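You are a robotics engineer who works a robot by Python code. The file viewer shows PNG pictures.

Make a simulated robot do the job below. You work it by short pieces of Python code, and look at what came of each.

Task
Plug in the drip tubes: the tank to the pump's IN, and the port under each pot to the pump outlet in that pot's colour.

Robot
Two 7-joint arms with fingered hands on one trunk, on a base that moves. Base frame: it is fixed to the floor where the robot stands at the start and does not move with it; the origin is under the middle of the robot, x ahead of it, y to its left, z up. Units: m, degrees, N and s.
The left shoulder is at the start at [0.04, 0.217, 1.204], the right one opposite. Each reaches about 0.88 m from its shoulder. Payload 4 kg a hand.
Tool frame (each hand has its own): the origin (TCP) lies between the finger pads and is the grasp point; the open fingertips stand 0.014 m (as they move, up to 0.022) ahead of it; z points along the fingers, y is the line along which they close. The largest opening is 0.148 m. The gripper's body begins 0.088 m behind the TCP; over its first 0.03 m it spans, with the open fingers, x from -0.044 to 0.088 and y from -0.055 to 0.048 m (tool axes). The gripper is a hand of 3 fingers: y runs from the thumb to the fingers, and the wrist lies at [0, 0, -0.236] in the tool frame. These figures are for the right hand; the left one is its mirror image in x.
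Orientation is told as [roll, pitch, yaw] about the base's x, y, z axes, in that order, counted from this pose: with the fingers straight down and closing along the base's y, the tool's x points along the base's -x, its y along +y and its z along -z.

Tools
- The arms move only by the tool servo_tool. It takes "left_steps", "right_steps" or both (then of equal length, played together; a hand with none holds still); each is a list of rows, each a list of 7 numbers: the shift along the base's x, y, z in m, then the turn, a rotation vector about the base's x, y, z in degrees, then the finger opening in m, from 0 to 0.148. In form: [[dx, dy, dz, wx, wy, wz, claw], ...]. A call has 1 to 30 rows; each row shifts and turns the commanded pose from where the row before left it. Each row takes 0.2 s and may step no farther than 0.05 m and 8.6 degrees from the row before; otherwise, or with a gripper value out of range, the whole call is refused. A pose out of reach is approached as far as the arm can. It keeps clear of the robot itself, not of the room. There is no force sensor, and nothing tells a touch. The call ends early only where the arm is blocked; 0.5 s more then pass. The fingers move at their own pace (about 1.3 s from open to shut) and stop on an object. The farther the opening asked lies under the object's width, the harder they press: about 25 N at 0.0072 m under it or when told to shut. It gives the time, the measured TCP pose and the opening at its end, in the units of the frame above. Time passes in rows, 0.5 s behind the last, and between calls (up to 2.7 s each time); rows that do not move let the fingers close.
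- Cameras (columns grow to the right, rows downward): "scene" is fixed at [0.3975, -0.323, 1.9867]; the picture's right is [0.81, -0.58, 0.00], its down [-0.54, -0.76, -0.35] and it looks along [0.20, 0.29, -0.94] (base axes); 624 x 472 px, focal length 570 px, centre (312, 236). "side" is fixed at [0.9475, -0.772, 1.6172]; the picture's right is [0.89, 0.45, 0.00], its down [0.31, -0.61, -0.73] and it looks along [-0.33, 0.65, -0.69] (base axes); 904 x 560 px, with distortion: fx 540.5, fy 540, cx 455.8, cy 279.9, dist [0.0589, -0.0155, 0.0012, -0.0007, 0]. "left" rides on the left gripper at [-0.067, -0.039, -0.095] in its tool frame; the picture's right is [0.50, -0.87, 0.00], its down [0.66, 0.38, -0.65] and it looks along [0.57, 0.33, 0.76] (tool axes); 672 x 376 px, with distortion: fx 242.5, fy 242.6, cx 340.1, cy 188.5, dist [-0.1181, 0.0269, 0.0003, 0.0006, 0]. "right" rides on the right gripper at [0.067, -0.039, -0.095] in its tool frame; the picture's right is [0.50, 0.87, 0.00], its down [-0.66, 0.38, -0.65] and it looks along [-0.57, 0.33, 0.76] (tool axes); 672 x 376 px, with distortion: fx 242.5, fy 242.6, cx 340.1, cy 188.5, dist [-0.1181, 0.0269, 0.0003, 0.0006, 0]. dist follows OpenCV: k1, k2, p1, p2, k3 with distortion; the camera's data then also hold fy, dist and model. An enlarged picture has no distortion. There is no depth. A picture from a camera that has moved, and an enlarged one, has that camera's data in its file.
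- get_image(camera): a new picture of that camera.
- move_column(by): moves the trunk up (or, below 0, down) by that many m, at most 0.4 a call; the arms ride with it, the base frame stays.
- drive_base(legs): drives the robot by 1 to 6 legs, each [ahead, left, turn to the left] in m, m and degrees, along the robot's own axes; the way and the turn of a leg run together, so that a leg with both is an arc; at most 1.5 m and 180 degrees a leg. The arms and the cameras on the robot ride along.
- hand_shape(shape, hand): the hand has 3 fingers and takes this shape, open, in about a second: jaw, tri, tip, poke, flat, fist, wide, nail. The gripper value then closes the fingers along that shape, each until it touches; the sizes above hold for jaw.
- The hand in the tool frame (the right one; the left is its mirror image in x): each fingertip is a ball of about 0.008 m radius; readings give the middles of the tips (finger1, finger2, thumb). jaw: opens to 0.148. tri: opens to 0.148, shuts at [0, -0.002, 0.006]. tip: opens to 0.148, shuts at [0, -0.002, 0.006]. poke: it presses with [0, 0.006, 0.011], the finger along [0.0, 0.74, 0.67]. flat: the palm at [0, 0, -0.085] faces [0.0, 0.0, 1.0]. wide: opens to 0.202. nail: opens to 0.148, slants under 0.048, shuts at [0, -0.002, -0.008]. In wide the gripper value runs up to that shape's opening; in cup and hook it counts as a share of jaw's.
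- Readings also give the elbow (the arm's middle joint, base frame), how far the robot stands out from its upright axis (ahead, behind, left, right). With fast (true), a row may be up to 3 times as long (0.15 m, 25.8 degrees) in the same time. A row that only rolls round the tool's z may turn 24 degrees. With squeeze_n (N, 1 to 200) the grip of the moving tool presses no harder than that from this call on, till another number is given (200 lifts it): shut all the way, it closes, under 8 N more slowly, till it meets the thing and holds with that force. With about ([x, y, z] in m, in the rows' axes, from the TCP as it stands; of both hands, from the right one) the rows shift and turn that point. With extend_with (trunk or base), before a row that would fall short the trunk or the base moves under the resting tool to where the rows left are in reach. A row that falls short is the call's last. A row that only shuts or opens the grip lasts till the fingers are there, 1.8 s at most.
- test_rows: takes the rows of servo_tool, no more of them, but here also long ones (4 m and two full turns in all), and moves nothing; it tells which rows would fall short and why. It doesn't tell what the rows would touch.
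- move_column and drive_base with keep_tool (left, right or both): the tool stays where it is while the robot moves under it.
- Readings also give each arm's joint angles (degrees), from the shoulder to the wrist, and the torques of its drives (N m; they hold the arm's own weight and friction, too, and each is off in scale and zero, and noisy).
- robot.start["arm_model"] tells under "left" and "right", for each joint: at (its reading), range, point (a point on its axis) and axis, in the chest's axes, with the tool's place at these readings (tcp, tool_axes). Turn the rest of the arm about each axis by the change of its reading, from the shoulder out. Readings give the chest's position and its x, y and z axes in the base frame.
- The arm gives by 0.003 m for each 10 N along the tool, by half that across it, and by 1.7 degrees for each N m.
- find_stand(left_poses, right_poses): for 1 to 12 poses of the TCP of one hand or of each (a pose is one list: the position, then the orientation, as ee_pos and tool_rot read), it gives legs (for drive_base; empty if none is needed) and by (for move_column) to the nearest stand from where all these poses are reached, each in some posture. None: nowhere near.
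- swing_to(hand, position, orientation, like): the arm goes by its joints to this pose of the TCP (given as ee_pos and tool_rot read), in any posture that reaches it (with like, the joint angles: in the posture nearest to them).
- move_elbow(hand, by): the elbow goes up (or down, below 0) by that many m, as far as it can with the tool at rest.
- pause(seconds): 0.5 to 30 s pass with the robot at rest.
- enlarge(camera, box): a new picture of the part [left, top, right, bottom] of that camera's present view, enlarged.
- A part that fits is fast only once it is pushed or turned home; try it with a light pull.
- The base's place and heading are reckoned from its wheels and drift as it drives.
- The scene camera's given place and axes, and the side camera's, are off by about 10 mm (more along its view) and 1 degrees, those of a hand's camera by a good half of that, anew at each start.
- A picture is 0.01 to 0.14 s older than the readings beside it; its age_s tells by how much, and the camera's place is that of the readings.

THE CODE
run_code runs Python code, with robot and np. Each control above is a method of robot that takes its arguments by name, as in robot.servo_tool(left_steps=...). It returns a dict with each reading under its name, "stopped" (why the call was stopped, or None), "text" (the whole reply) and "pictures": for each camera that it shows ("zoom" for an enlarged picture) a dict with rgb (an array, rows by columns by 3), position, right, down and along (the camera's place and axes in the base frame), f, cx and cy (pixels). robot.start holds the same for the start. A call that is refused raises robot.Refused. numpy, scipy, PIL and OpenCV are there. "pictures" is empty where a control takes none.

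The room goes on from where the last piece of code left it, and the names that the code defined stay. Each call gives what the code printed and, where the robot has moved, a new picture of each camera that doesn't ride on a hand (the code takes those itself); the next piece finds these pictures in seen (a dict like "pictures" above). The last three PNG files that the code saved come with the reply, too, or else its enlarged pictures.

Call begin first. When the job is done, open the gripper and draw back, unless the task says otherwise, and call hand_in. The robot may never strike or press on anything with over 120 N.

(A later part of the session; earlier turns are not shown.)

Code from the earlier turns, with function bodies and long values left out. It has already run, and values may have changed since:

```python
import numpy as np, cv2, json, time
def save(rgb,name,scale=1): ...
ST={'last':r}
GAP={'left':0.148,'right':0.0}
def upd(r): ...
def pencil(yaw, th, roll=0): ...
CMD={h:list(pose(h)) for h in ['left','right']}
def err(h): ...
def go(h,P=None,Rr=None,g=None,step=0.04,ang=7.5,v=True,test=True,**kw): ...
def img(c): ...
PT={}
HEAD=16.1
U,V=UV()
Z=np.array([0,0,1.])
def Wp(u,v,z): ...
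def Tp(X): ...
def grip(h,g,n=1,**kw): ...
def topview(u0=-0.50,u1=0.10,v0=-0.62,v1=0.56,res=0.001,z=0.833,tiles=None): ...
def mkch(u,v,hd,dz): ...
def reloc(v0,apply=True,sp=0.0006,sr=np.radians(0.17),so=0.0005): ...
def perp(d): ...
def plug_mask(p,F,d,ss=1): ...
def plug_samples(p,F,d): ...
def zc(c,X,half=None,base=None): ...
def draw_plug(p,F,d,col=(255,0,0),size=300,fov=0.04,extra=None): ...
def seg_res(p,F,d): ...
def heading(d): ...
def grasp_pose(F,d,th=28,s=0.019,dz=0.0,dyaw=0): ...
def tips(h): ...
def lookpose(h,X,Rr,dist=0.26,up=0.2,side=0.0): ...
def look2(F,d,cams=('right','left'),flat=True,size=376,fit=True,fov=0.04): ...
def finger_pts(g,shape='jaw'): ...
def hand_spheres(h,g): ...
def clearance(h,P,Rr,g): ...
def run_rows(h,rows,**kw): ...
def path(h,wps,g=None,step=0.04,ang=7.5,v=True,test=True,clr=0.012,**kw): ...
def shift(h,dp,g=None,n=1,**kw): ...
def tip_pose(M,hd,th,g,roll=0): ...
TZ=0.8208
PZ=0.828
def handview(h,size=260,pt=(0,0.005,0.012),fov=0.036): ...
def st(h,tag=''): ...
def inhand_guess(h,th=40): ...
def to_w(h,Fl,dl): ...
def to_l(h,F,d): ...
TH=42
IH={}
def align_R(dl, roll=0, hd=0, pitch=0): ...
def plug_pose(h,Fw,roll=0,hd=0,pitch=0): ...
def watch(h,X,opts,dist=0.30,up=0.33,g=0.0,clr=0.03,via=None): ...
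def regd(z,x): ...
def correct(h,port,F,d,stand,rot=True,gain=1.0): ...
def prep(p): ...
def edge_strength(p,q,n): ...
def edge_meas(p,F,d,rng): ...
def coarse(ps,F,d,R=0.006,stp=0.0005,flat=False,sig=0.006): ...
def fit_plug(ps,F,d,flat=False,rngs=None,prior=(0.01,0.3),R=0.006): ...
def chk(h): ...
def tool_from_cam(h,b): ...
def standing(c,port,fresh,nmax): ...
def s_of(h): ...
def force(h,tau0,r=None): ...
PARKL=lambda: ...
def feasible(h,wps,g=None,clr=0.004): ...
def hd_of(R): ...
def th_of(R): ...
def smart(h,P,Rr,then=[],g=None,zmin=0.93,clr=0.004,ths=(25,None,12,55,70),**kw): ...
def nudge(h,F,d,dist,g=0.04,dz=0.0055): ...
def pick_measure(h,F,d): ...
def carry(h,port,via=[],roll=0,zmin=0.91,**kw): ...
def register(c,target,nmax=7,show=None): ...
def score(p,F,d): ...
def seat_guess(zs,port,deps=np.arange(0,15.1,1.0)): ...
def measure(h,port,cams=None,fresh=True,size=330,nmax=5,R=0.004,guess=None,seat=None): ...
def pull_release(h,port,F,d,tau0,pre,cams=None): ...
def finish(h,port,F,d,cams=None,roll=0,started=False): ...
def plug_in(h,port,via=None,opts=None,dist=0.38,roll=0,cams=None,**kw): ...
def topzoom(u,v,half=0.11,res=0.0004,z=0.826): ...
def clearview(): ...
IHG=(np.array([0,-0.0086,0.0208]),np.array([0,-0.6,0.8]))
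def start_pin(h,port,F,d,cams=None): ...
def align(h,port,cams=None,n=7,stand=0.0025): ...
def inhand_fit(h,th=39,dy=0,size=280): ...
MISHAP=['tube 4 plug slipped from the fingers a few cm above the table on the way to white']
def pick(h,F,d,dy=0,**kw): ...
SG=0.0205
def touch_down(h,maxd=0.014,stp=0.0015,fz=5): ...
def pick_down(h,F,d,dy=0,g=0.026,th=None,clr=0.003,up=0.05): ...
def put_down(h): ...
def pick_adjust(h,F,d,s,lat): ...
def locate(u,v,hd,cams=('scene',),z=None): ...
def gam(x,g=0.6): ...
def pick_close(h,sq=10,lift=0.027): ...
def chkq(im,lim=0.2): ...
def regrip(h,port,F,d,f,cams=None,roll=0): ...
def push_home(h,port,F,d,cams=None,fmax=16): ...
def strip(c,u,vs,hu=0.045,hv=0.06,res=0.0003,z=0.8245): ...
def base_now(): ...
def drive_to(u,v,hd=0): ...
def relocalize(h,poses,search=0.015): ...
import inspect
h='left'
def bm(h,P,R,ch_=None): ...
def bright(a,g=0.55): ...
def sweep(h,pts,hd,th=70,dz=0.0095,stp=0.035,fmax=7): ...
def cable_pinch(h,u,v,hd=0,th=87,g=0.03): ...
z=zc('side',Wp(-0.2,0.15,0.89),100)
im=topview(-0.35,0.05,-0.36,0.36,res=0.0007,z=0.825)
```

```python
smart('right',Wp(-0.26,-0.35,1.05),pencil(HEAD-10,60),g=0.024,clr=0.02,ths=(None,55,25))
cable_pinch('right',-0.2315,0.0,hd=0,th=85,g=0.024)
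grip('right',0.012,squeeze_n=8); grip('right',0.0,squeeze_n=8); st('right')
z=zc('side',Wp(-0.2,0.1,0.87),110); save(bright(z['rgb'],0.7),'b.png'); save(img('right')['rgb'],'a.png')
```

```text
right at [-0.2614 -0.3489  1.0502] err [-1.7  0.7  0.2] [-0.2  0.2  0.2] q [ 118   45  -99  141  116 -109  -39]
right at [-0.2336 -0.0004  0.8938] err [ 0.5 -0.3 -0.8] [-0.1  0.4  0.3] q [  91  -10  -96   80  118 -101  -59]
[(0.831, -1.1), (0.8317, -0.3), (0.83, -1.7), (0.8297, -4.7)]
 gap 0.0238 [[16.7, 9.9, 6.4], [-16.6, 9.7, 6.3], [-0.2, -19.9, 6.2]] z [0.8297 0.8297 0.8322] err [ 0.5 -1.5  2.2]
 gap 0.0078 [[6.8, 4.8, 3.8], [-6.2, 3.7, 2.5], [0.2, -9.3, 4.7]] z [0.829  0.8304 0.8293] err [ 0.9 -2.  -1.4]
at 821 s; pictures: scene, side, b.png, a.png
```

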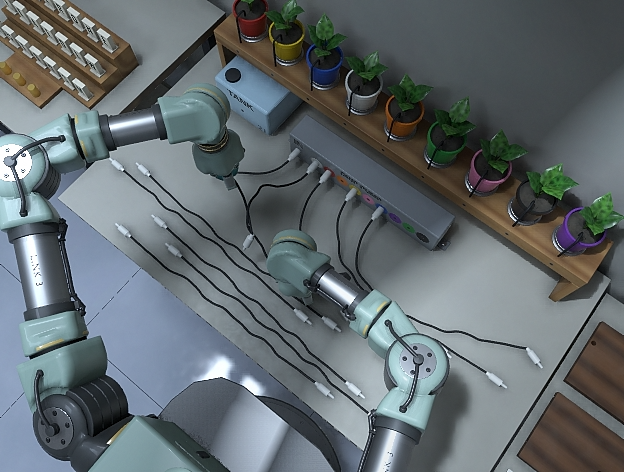

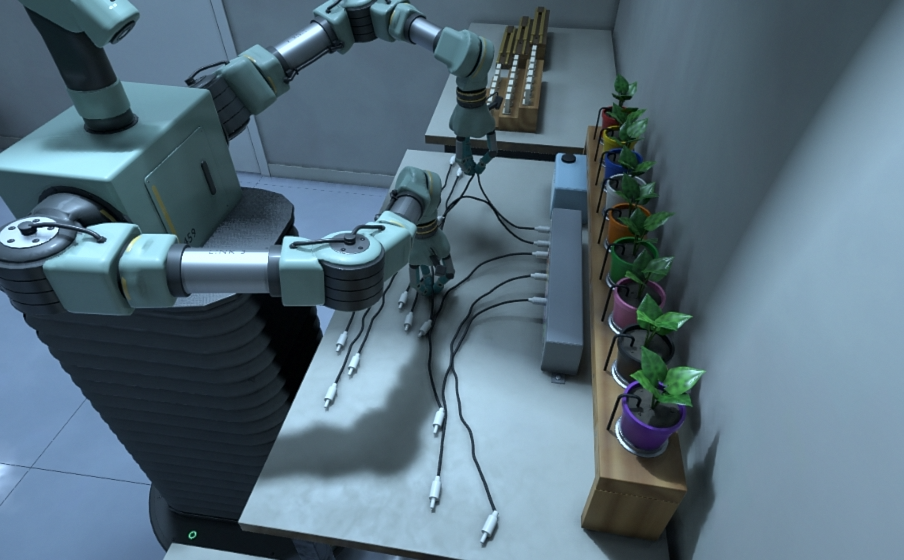

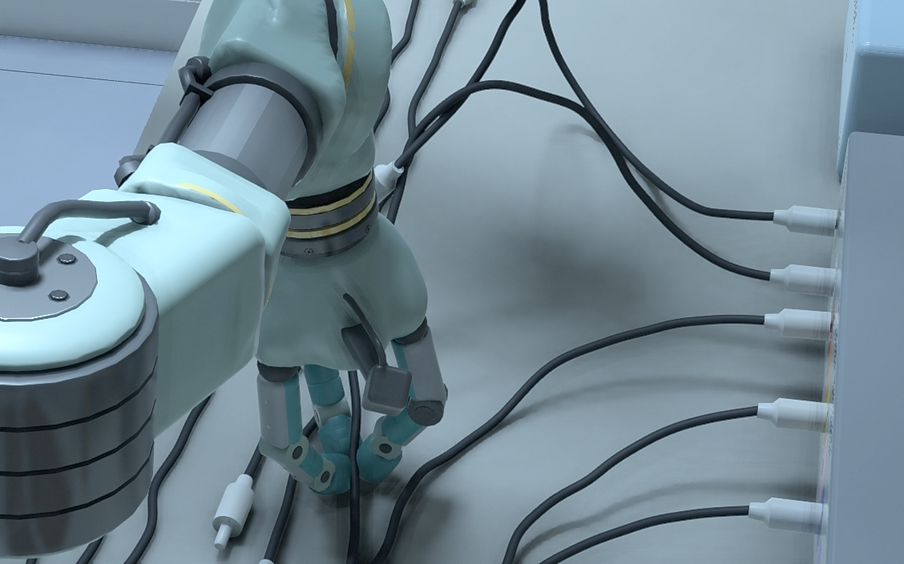

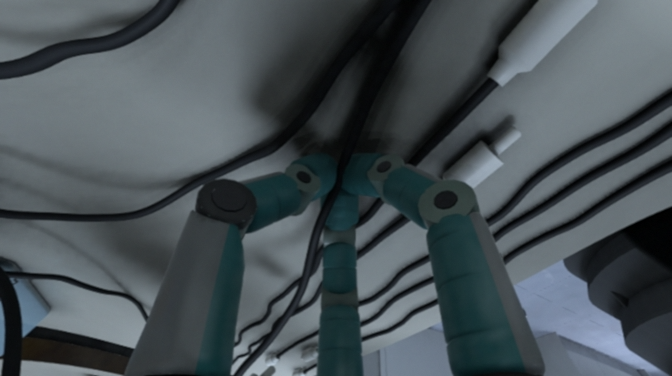

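```python
shift('right',0.008*Z,n=2); shift('right',-0.04*V,n=4); st('right')
shift('left',0.04*V-0.03*Z,n=4); st('left')
z=zc('scene',Wp(-0.2,0.13,0.87),80); save(bright(z['rgb'],0.7),'a.png')
shift('right',-0.035*V,n=4); st('right')
z=zc('scene',Wp(-0.2,0.13,0.87),80); save(bright(z['rgb'],0.7),'b.png')
```

```text
gap 0.0074 [[6.8, 4.8, 3.8], [-4.6, 2.0, 3.3], [0.2, -9.3, 4.7]] z [0.8381 0.8389 0.8384] err [ 1.5 -1.1 -0.3]
 gap 0.0064 [[-4.5, 3.0, 3.4], [4.0, 3.3, 3.6], [0.1, -6.0, 4.2]] z [0.9549 0.9547 0.9546] err [ 1.   1.6 -1.7]
 gap 0.0074 [[6.8, 4.8, 3.8], [-4.6, 2.0, 3.3], [0.2, -9.3, 4.7]] z [0.8381 0.8388 0.8384] err [ 1.9 -0.6 -0.3]
at 826 s; pictures: scene, side, a.png, b.png
```

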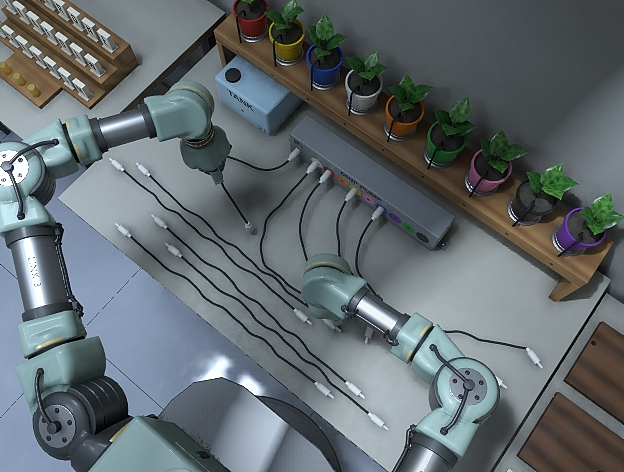

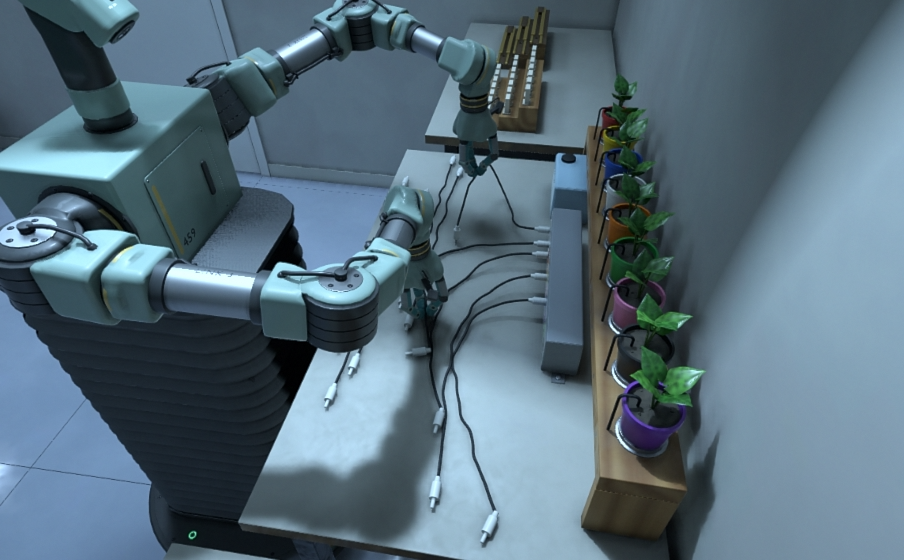

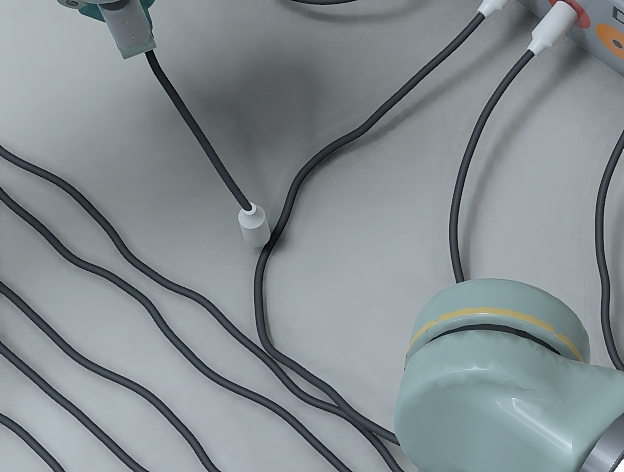

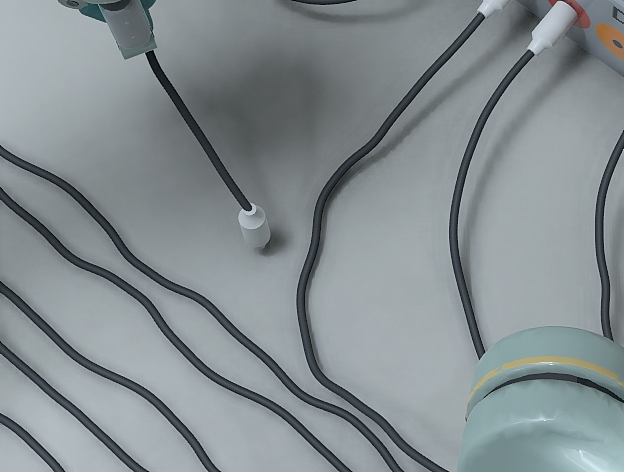

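```python
shift('right',-0.025*V+0.004*U,n=3); shift('right',-0.006*Z); grip('right',0.022); shift('right',0.08*Z,n=3)
go('right',Wp(-0.28,-0.40,1.08),pencil(HEAD-10,60),g=0.026,clr=0.02)
PARKR=(Wp(-0.31,-0.85,1.12),pencil(HEAD-50,35))
smart('right',*PARKR,clr=0.02,ths=(None,55,25))
go('left',Wp(-0.185,0.33,0.89),pencil(HEAD+8,87),step=0.02,clr=0.002)
go('left',Wp(-0.19,0.375,0.840),pencil(HEAD+12,87),step=0.015,clr=0.002); st('left')
grip('left',0.026); shift('left',0.09*Z,n=3)
im=topview(-0.35,0.05,-0.36,0.5,res=0.0008,z=0.825); save(im,'b.png')
```

```text
right at [-0.2782 -0.4013  1.0786] err [ 2.1 -0.7 -1.4] [0.1 0.3 0.2] q [ 123   56  -97  142  124 -111  -48]
right at [-0.3094 -0.8519  1.1182] err [ 1.1 -1.7 -1.8] [0.2 0.1 0.3] q [ 126  103  -98  115   80 -106  -94]
left at [-0.1847  0.3294  0.8892] err [ 0.5 -0.5 -0.8] [0.1 0.  0.2] q [ 104   64 -117   84  122  -87 -129]
left at [-0.1879  0.3768  0.8396] err [ 1.5  2.4 -0.4] [-0.1 -0.   0.2] q [  96   64 -117   75  120  -79 -137]
 gap 0.0002 [[-4.9, 3.2, 6.4], [3.7, 3.5, 6.2], [0.6, -3.7, 6.2]] z [0.833  0.8332 0.8336] err [ 1.5  2.4 -0.4]
at 843 s; pictures: scene, side, b.png
```

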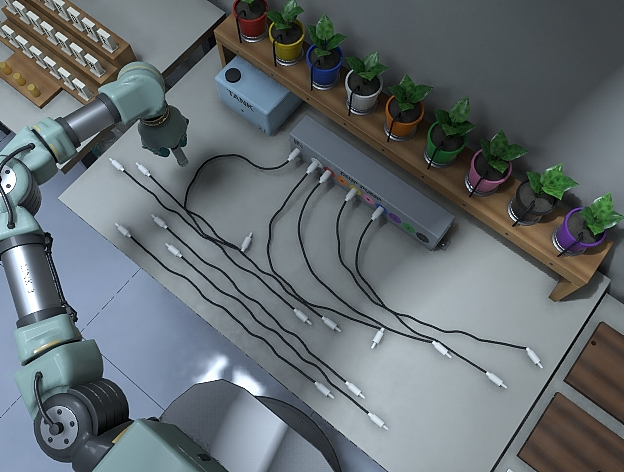

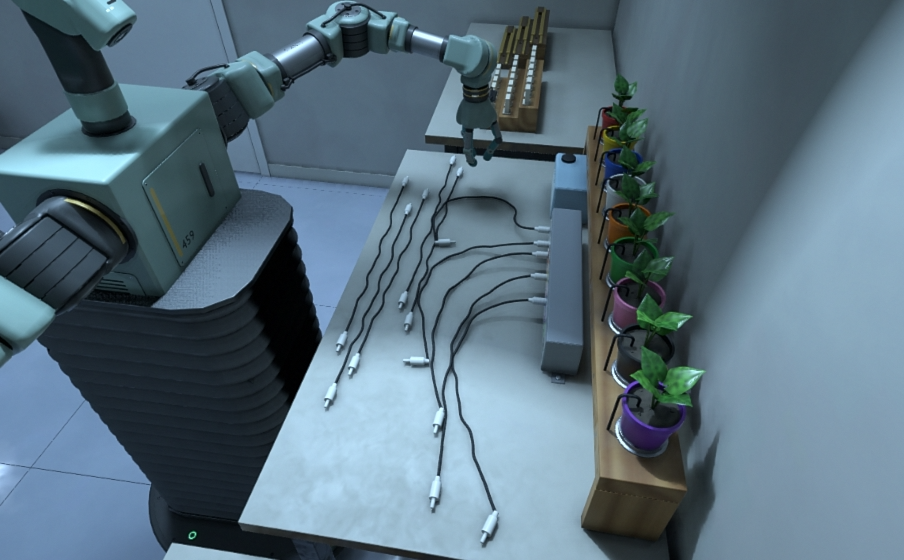

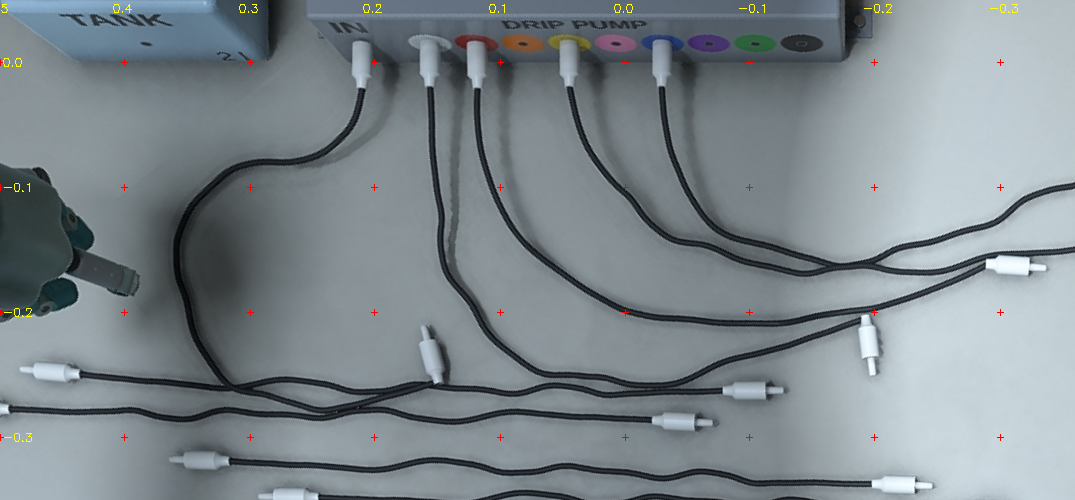

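```python
MISHAP.append('IN tube slid out of a cable pinch a few cm above the table while being laid down')
F,d,im0=locate(-0.224,0.158,14)
F,d,s,lat,im=pick_down(h,F,d,0); st(h)
z=zc('side',F,45); save(np.hstack([cv2.resize(z['rgb'],(452,280)),im]),'a.png'); save(img('left')['rgb'],'b.png')
```

```text
plug [-0.2244  0.1562  0.828 ] hd 15.2 [0.68]
[(25, 'left hand would fall short: row 13, 14, 15 (row 13: joint 4 at its end (1 is at the shoulder); short by 0.009 m and 2.0 degrees; a'), (None, 'left hand would fall short: row 7 (row 7: joint 4 at its end (1 is at the shoulder); short by 0.004 m and 1.0 degrees; another pos'), (12, 'left hand would fall short: row 16, 17, 18, 19 (row 16: joint 4 at its end (1 is at the shoulder); short by 0.007 m and 3.0 degree'), (55, 'left hand would fall short: row 10 (row 10: joint 4 at its end (1 is at the shoulder); short by 0.008 m and 1.0 degrees; another p'), (70, 'left hand would fall short: row 10 (row 10: joint 4 at its end (1 is at the shoulder); short by 0.005 m and 2.0 degrees; another p')]
Traceback (most recent call last):
  File "code120", line 3, in <module>
    F,d,s,lat,im=pick_down(h,F,d,0); st(h)
                 ~~~~~~~~~^^^^^^^^^
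  File "code76", line 11, in pick_down
    smart(h,P+up*Z,Rr,then=[(P+0.006*Z,Rr)],g=g,clr=min(clr,0.002),v=False,ths=(None,) if np.linalg.norm(CMD[h][0]-P)<0.08 else (25,None,12,55,70))
    ~~~~~^^^^^^^^^^^^^^^^^^^^^^^^^^^^^^^^^^^^^^^^^^^^^^^^^^^^^^^^^^^^^^^^^^^^^^^^^^^^^^^^^^^^^^^^^^^^^^^^^^^^^^^^^^^^^^^^^^^^^^^^^^^^^^^^^^^^^^^^^^
  File "code58", line 22, in smart
    print(msgs); raise RuntimeError('no way')
                 ^^^^^^^^^^^^^^^^^^^^^^^^^^^^
RuntimeError: no way
at 843 s; pictures: scene, side, 2400_zoom.png
```

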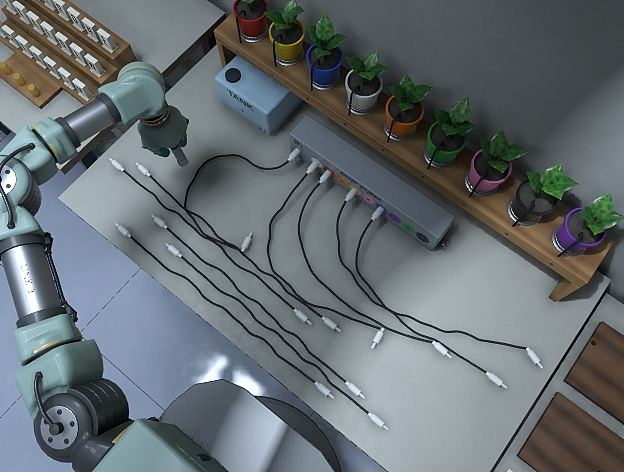

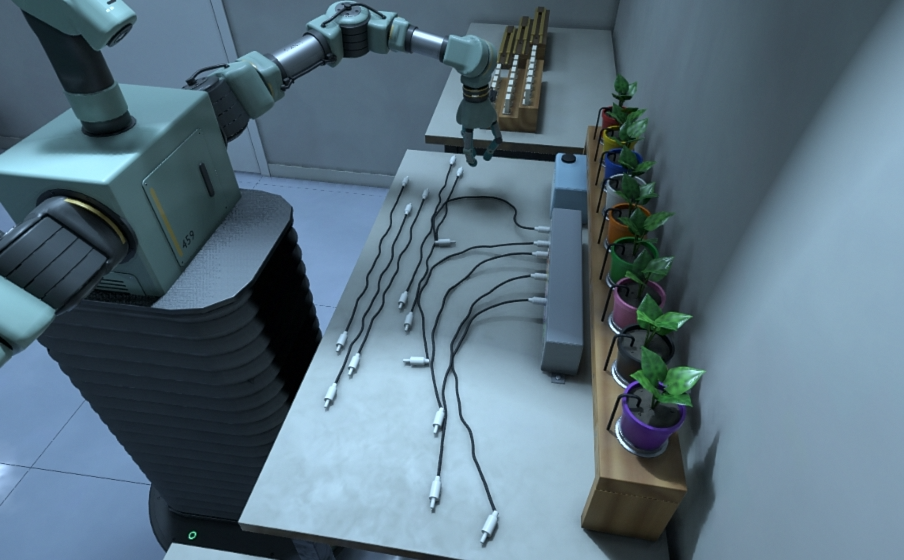

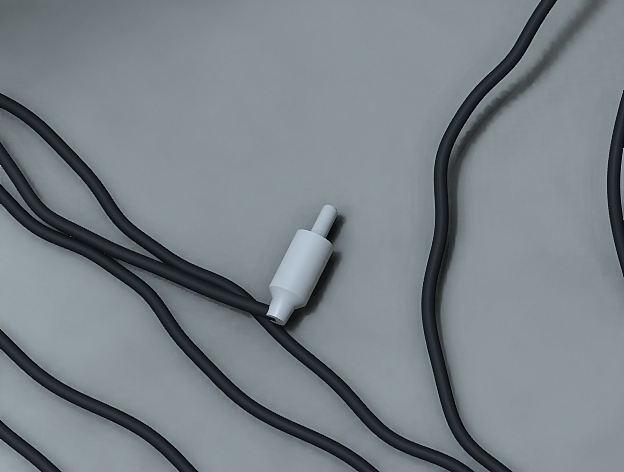

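```python
P,Rr=tip_pose(np.r_[(F-SG*d)[:2],TZ+0.008],heading(d),TH,0.026)
IH['left']=IHG
for dz in (-0.05,0,0.05,0.1):
    c=mkch(-0.686,-0.148,0,dz)
    print(dz,bm('left',P,Rr,c),bm('left',P+0.05*Z,Rr,c),[bm('left',*plug_pose('left',PT[k]),c) for k in ('tank','s_red')])
print(ST['last'].keys())
print({k:ST['last'][k] for k in ST['last'] if 'chest' in k or 'column' in k or 'trunk' in k})
```

```text
-0.05 (3, [58, 61, -92, 141, 46, -111, -45]) None [(36, [81, 64, -105, 76, 63, -19, -136]), (31, [94, 52, -116, 43, -56, 30, -35])]
0 (10, [50, 59, -91, 134, 35, -105, -47]) (3, [58, 61, -92, 141, 46, -111, -45]) [(41, [75, 61, -106, 70, 51, -12, -126]), (25, [89, 49, -122, 39, -35, 25, -48])]
0.05 (17, [43, 57, -90, 127, 26, -98, -48]) (10, [50, 59, -91, 134, 35, -105, -47]) [(43, [68, 57, -104, 63, 36, -6, -115]), (28, [79, 46, -112, 30, -32, 27, -58])]
0.1 (26, [38, 54, -91, 118, 18, -91, -48]) (17, [43, 57, -90, 127, 26, -98, -48]) [(49, [59, 52, -98, 52, 24, -1, -109]), None]
dict_keys(['stopped', 'text', 't', 'left_ee_pos', 'left_tool_rot', 'left_finger_gap', 'left_shape', 'left_fingertips', 'left_joint angles', 'left_joint torques', 'left_elbow', 'right_ee_pos', 'right_tool_rot', 'right_finger_gap', 'right_shape', 'right_fingertips', 'right_joint angles', 'right_joint torques', 'right_elbow', "left joints allow a turn about the tool's z of", 'trunk travel left (down, up)', 'robot x, y, heading', 'stands out', 'chest position', 'chest axes', 'pictures'])
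{'trunk travel left (down, up)': [-0.33, 0.175], 'chest position': [0.1635, -0.3121, 1.1557], 'chest axes': [[0.9578, 0.2873, -0.0028], [-0.2873, 0.9578, 0.0002], [0.0027, 0.0006, 1.0]]}
at 843 s; pictures: none, as the robot has not moved
```

```python
def column(by):
    r=robot.move_column(by=by); upd(r)
    for k in ('left','right'): CMD[k]=(CMD[k][0]+by*Z,CMD[k][1])
    print('chest',r['chest position'],[err(k)[0].round(1) for k in ('left','right')])
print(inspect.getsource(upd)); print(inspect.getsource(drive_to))
column(0.08)
F,d,s,lat,im=pick_down(h,F,d,0); st(h)
z=zc('side',F,45); save(np.hstack([cv2.resize(z['rgb'],(452,280)),im]),'a.png'); save(img('left')['rgb'],'b.png')
```

```text
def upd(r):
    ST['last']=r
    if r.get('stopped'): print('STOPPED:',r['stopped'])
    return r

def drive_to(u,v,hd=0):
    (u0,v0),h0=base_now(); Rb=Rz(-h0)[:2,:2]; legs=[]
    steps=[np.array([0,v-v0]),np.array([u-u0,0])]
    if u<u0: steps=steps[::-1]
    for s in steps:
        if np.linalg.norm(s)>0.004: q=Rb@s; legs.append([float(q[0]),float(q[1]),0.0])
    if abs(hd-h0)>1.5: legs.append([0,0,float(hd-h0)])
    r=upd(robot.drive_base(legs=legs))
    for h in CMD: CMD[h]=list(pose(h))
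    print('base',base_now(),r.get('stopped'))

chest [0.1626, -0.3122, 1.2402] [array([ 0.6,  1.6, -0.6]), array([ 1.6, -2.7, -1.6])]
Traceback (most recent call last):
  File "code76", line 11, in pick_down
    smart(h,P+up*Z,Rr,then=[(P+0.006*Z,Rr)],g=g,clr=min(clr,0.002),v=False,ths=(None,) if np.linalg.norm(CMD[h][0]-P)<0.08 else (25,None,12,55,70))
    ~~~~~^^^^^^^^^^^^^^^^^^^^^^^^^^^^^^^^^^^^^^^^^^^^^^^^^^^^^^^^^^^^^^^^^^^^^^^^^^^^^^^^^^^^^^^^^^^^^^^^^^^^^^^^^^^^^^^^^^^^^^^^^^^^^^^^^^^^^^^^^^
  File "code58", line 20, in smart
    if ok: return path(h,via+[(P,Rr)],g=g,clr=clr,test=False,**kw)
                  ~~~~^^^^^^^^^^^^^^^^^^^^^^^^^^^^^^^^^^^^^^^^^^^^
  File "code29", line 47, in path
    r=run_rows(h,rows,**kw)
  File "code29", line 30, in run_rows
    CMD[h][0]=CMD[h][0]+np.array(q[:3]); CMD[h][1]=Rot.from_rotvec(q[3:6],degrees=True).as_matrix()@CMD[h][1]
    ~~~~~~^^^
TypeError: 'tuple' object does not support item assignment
at 850 s; pictures: scene, side
```

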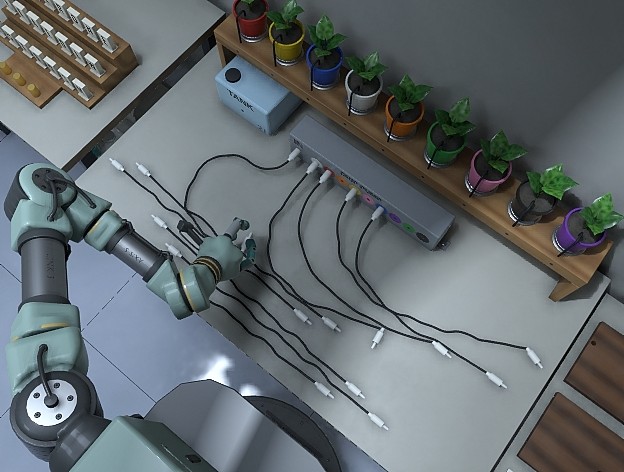

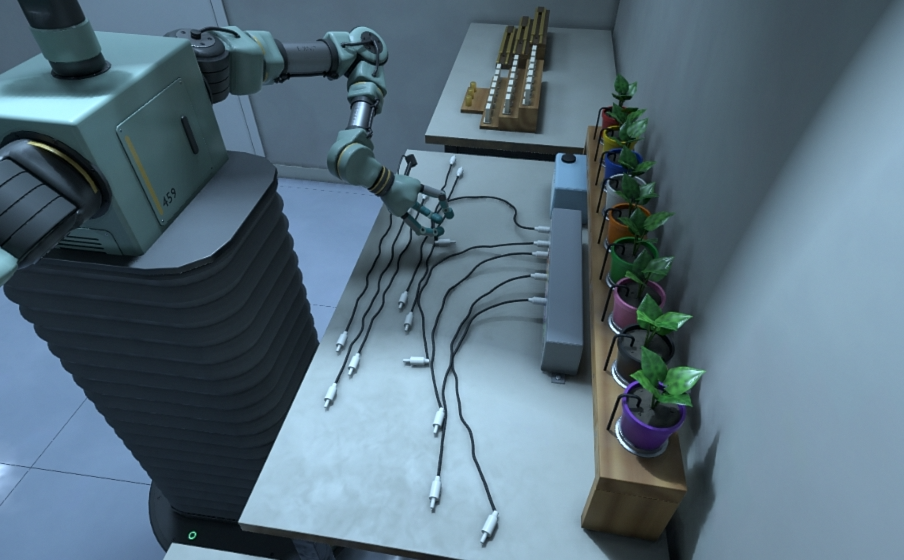

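```python
def column(by):
    r=robot.move_column(by=by); upd(r)
    for k in ('left','right'): CMD[k]=[CMD[k][0]+by*Z,CMD[k][1]]
    print('chest',r['chest position'],[err(k)[0].round(1) for k in ('left','right')])
CMD['right']=list(CMD['right'])
P,Rr=tip_pose(np.r_[(F-SG*d)[:2],TZ+0.008],heading(d),TH,0.026)
CMD['left']=[P+0.05*Z,Rr]
upd(robot.pause(seconds=0.5)); print(err('left'),GAP)
```

```text
(array([-0.2617,  1.6231, -0.7178]), array([ 0.2078, -0.3418, -0.0137])) {'left': 0.026, 'right': 0.026}
at 850 s; pictures: scene, side
```

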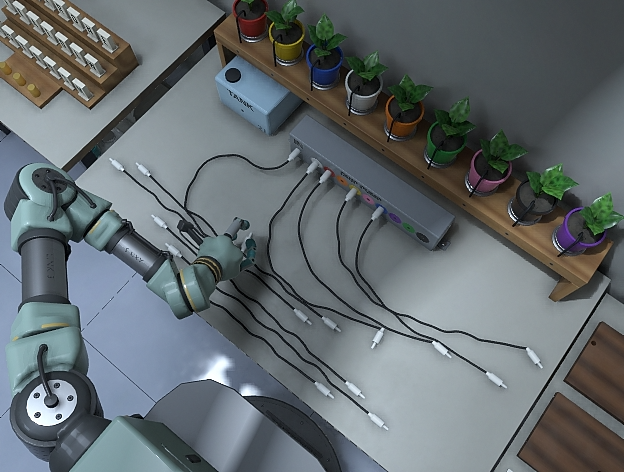

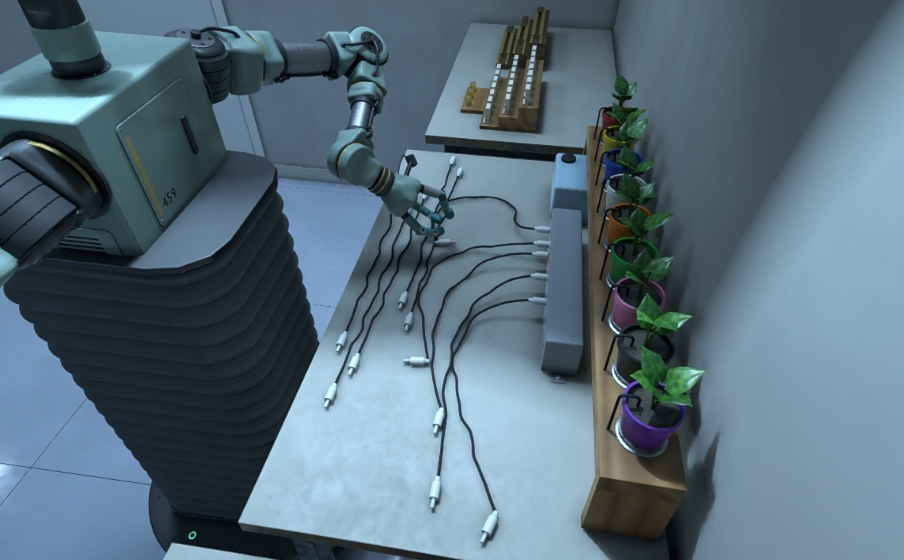

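```python
F,d,s,lat,im=pick_down(h,F,d,0); st(h)
z=zc('side',F,45); save(np.hstack([cv2.resize(z['rgb'],(452,280)),im]),'a.png'); save(img('left')['rgb'],'b.png')
```

```text
left at [-0.2401  0.1524  0.8475] err [1.2 2.5 0.9] [ 0.2 -0.3  0.2] q [  67   56 -118  131   29 -100  -34]
touch [(0.8335, 2.0), (0.83, -0.3), (0.8298, -2.0), (0.8285, -3.9), (0.8285, -6.3)]
s 22.1 lat -2.1 dyaw 2.9 q [0.63] tipz [0.8298 0.8272]
 gap 0.0258 [[-18.7, 9.4, 4.5], [18.0, 11.2, 6.1], [0.0, -21.0, 6.3]] z [0.8298 0.8272 0.8512] err [-0.1  1.6  2.6]
at 856 s; pictures: scene, side, a.png, b.png
```

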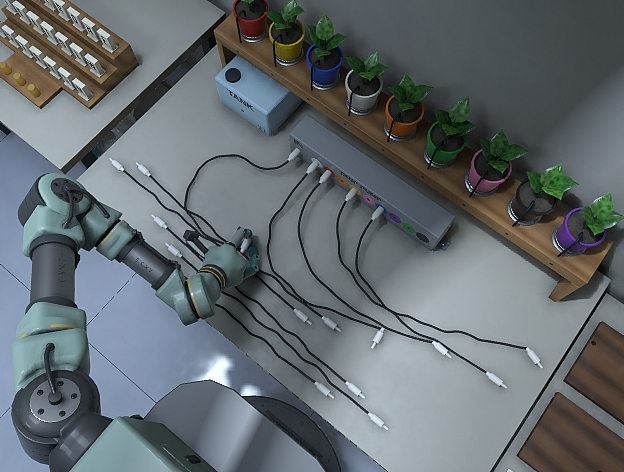

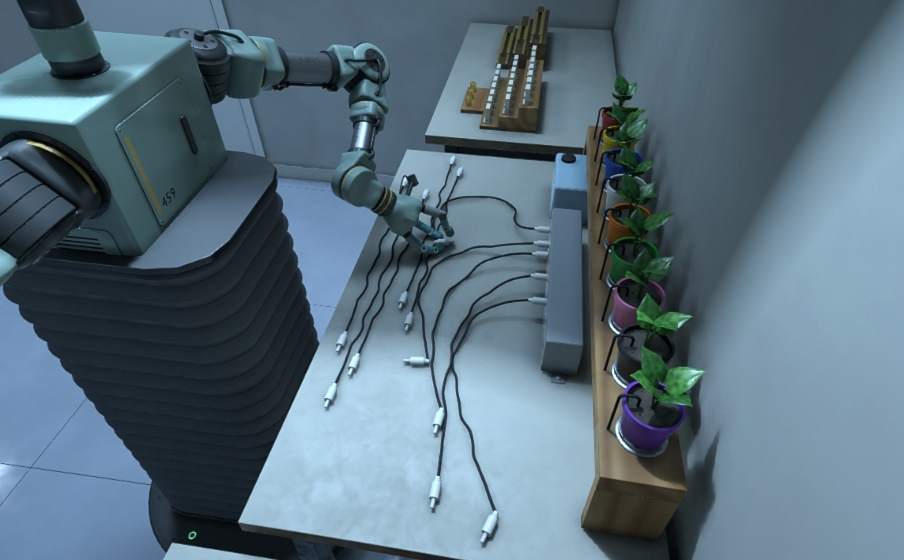

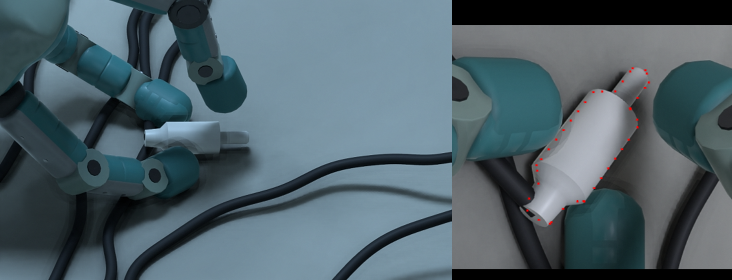

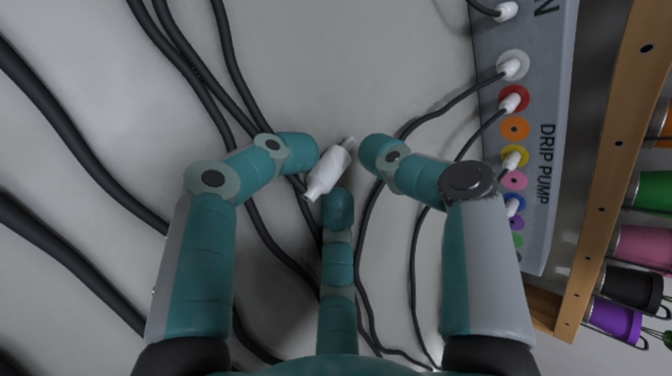

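```python
dp=0.003*d-0.0015*np.cross(Z,d); g=GAP[h]
run_rows(h,[[0,0,0.010,0,0,0,g],[0,0,0,0,0,0,g],list(map(float,np.r_[dp,0,0,0,g])),[0,0,0,0,0,0,g],[0,0,-0.005,0,0,0,g],[0,0,-0.005,0,0,0,g]])
F,d,s,lat,im0=pick_measure(h,F,d); st(h)
pick_close(h); im,q=inhand_fit(h,39,0)
z=zc('side',F+0.02*Z,45); save(np.hstack([im0,cv2.resize(z['rgb'],(452,280)),im]),'a.png')
```

```text
s 13.7 lat -3.4 dyaw 3.8 q [0.62] tipz [0.8289 0.8275]
 gap 0.0253 [[-18.1, 8.0, 6.2], [18.2, 9.9, 6.1], [0.0, -21.0, 6.3]] z [0.8289 0.8275 0.8504] err [-1.   1.4  1.9]
0.02 gap 0.0202 [[-13.7, 4.6, 2.8], [13.9, 5.2, 3.9], [0.4, -9.1, 2.5]] z [0.8323 0.8311 0.8426] err [-0.5  2.4  2.1]
0.013 gap 0.0154 [[-13.6, 2.8, 3.6], [13.6, 3.7, 4.3], [0.9, -8.3, 3.2]] z [0.8328 0.8317 0.8413] err [-0.9  2.1  2.8]
up gap 0.0133 [[-14.0, 7.9, 6.3], [13.1, 8.5, 5.8], [0.5, -15.5, 5.7]] z [0.8532 0.8531 0.871 ] err [-0.6  2.6  1.8]
inhand [ 0.9  1.5 17.8] yaw -2.5 th 36.6 [0.23] s [12.4 14.3 -0.5]
at 863 s; pictures: scene, side, a.png
```

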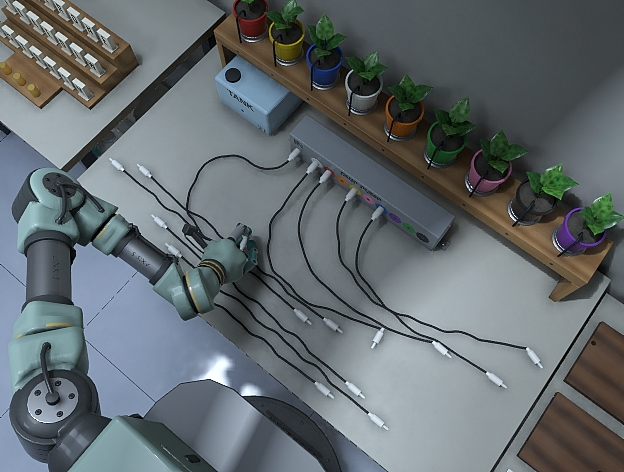

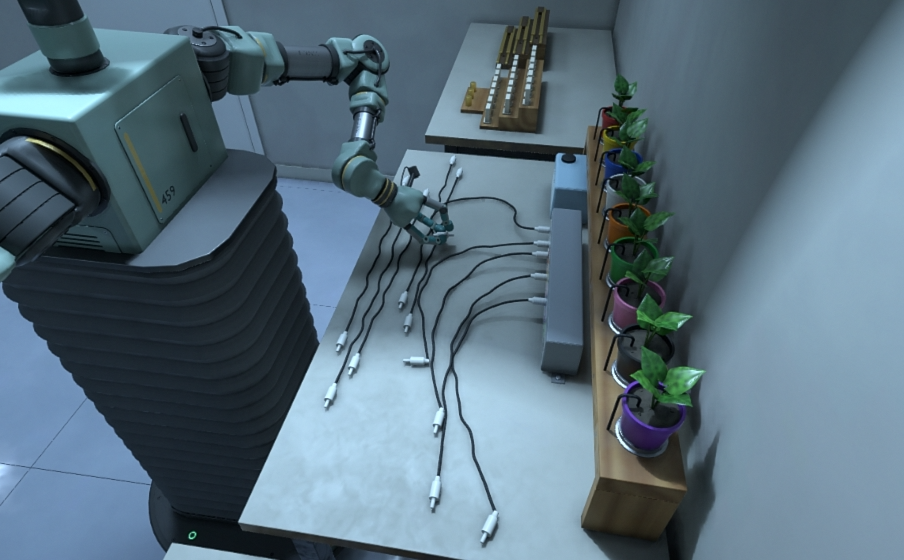

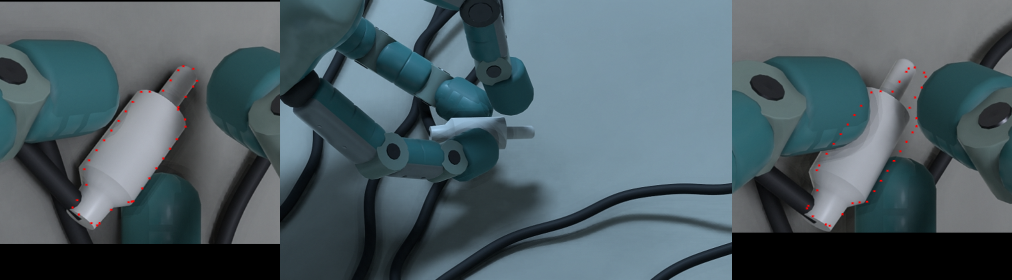

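```python
shift(h,-0.008*Z,n=2); shift(h,0.055*U+0.06*V,n=8); st(h)
F,d=put_down(h); shift(h,0.02*Z-0.01*U,n=2)
z=zc('side',F,60); save(z['rgb'],'a.png'); save(img('left')['rgb'],'b.png'); print(Tp(F),heading(d)-HEAD)
```

```text
gap 0.0133 [[-12.8, 7.9, 6.4], [12.6, 6.8, 5.6], [0.5, -15.5, 5.7]] z [0.8431 0.8445 0.861 ] err [-1.2  2.4 -0.2]
[-0.1722  0.2141  0.828 ] 17.764095199637897
at 871 s; pictures: scene, side, a.png, b.png
```

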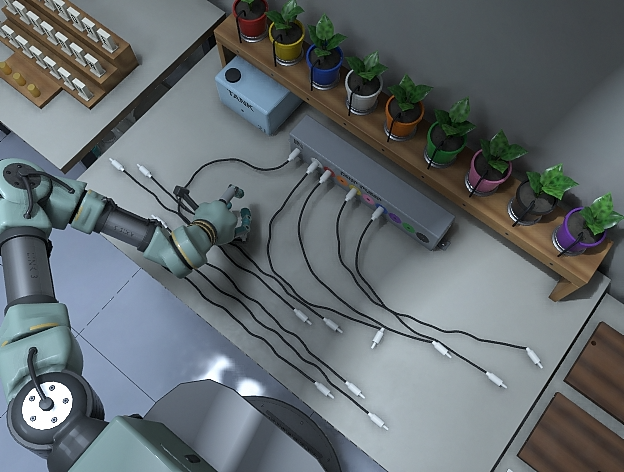

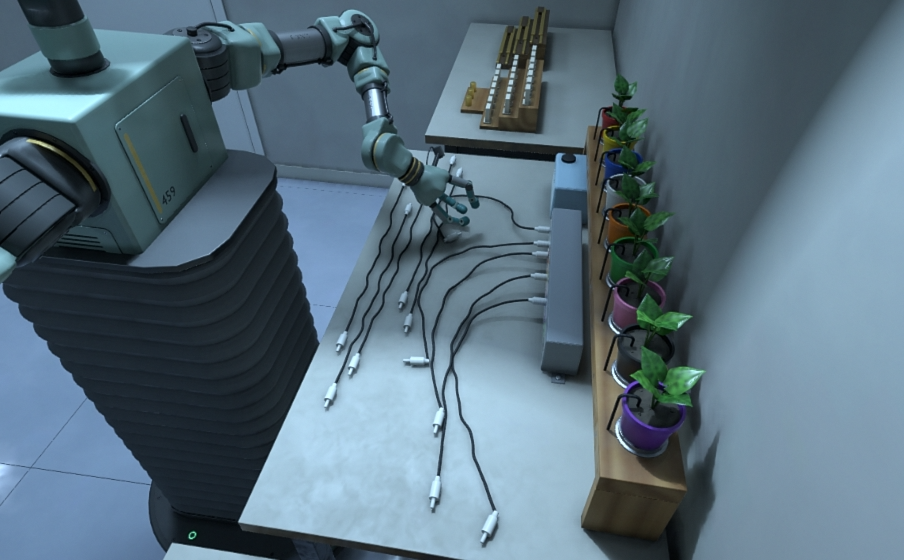

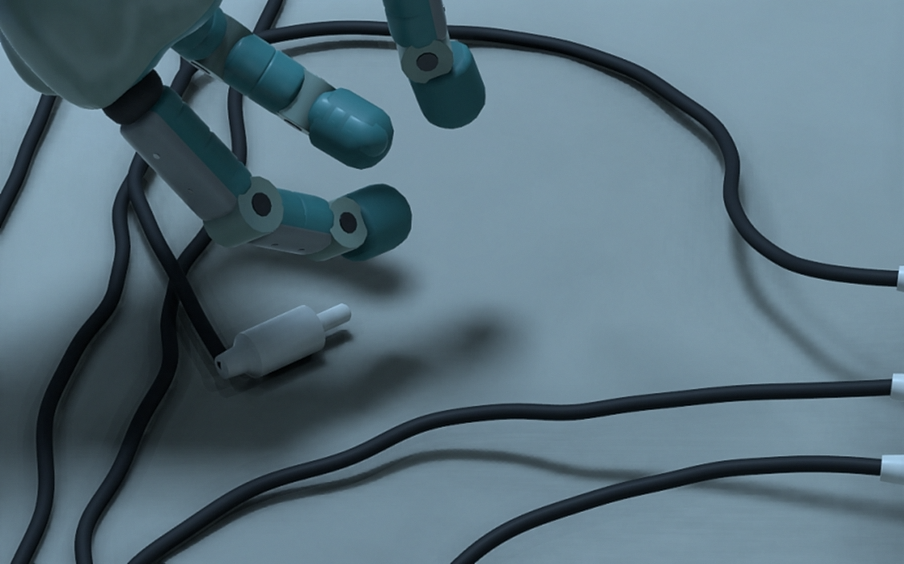

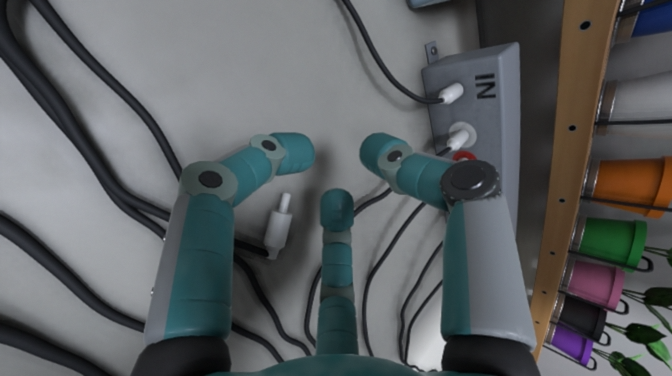

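```python
F,d,im0=locate(-0.205,0.182,40,cams=('side','left'))
ch=mkch(-0.686,-0.148,0,0.037)
for dy in (0,-10,-20):
    P,Rr=tip_pose(np.r_[(F-SG*d)[:2],TZ+0.008],heading(d)+dy,TH,0.026); print(dy,bm('left',P,Rr),bm('left',P+0.03*Z,Rr))
save(im0,'a.png')
```

```text
plug [-0.2124  0.1834  0.828 ] hd 43.6 [0.36 0.37]
0 (24, [58, 45, -101, 120, 62, -130, -7]) (20, [65, 46, -105, 124, 69, -133, -2])
-10 (21, [52, 50, -94, 123, 47, -120, -25]) (17, [57, 51, -96, 127, 54, -124, -22])
-20 (19, [48, 55, -91, 125, 35, -106, -40]) (15, [52, 57, -92, 129, 41, -110, -39])
at 871 s; pictures: a.png
```

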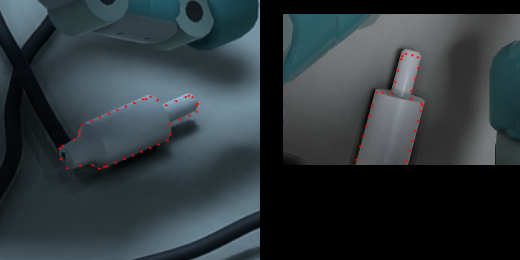

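```python
Rd=pencil(HEAD+0,75)
P0,_=tip_pose(Wp(-0.208,0.232,TZ+0.0105),HEAD,75,0.0)
shift(h,0.02*Z,n=1)
smart(h,P0+0.05*Z,Rd,then=[(P0,Rd)],g=0.0,clr=0.001,ths=(None,))
go(h,P0,Rd,clr=0.001,step=0.015); st(h)
shift(h,-0.058*V,n=8); shift(h,0.012*V); shift(h,0.06*Z+0.03*V,n=3)
z=zc('side',Wp(-0.22,0.16,PZ),50); save(z['rgb'],'a.png')
```

```text
left at [-0.2056  0.234   0.8882] err [-0.4  2.   0.1] [-0.2  0.2 -0.1] q [  97   64 -123  107   88  -62 -114]
left at [-0.2053  0.2343  0.8374] err [-0.2  2.3 -0.7] [0.1 0.1 0.1] q [  89   62 -123  103   82  -56 -113]
 gap 0.0 [[-5.3, 3.1, 6.5], [4.6, 3.3, 6.9], [-0.6, -5.6, 6.0]] z [0.8303 0.8299 0.833 ] err [-0.2  2.3 -0.7]
at 879 s; pictures: scene, side, a.png
```

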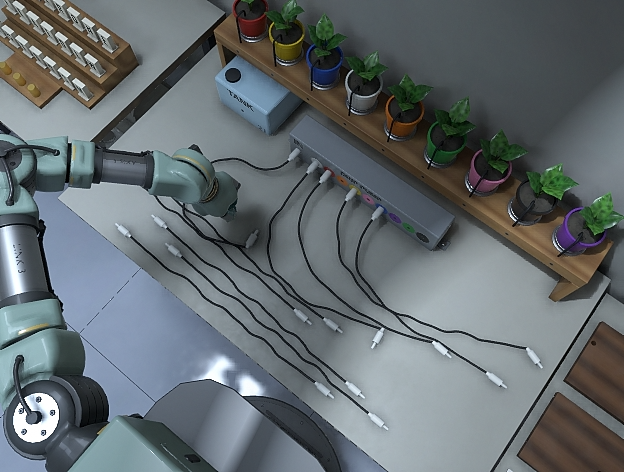

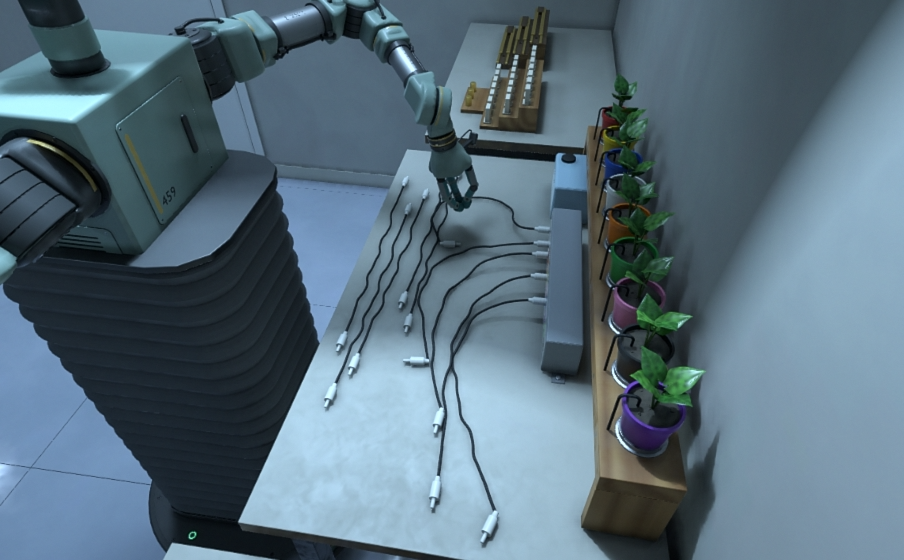

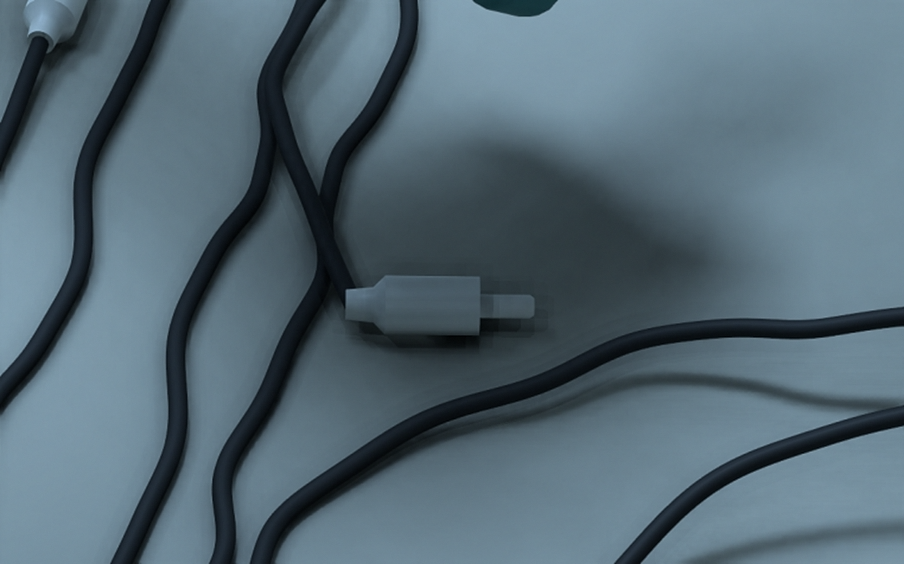

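```python
F,d,im0=locate(-0.21,0.155,10,cams=('scene','side'))
F,d,s,lat,im=pick_down(h,F,d,0); st(h)
z=zc('side',F,45); save(np.hstack([cv2.resize(z['rgb'],(452,280)),im]),'a.png')
```

```text
plug [-0.2116  0.1516  0.828 ] hd 9.7 [0.48 0.53]
left at [-0.2275  0.1488  0.8489] err [1.  0.9 2.3] [ 0.2 -0.4  0.1] q [  63   59 -111  128   24  -90  -46]
touch [(0.8334, 0.5), (0.8331, -1.8), (0.8321, -3.4), (0.831, -5.3)]
s 21.1 lat -1.0 dyaw 1.8 q [0.46] tipz [0.8317 0.8304]
 gap 0.0267 [[-17.7, 9.1, 5.9], [18.2, 10.2, 6.3], [0.3, -21.0, 6.2]] z [0.8317 0.8304 0.8539] err [-3.  -0.9  3.7]
at 886 s; pictures: scene, side, a.png
```

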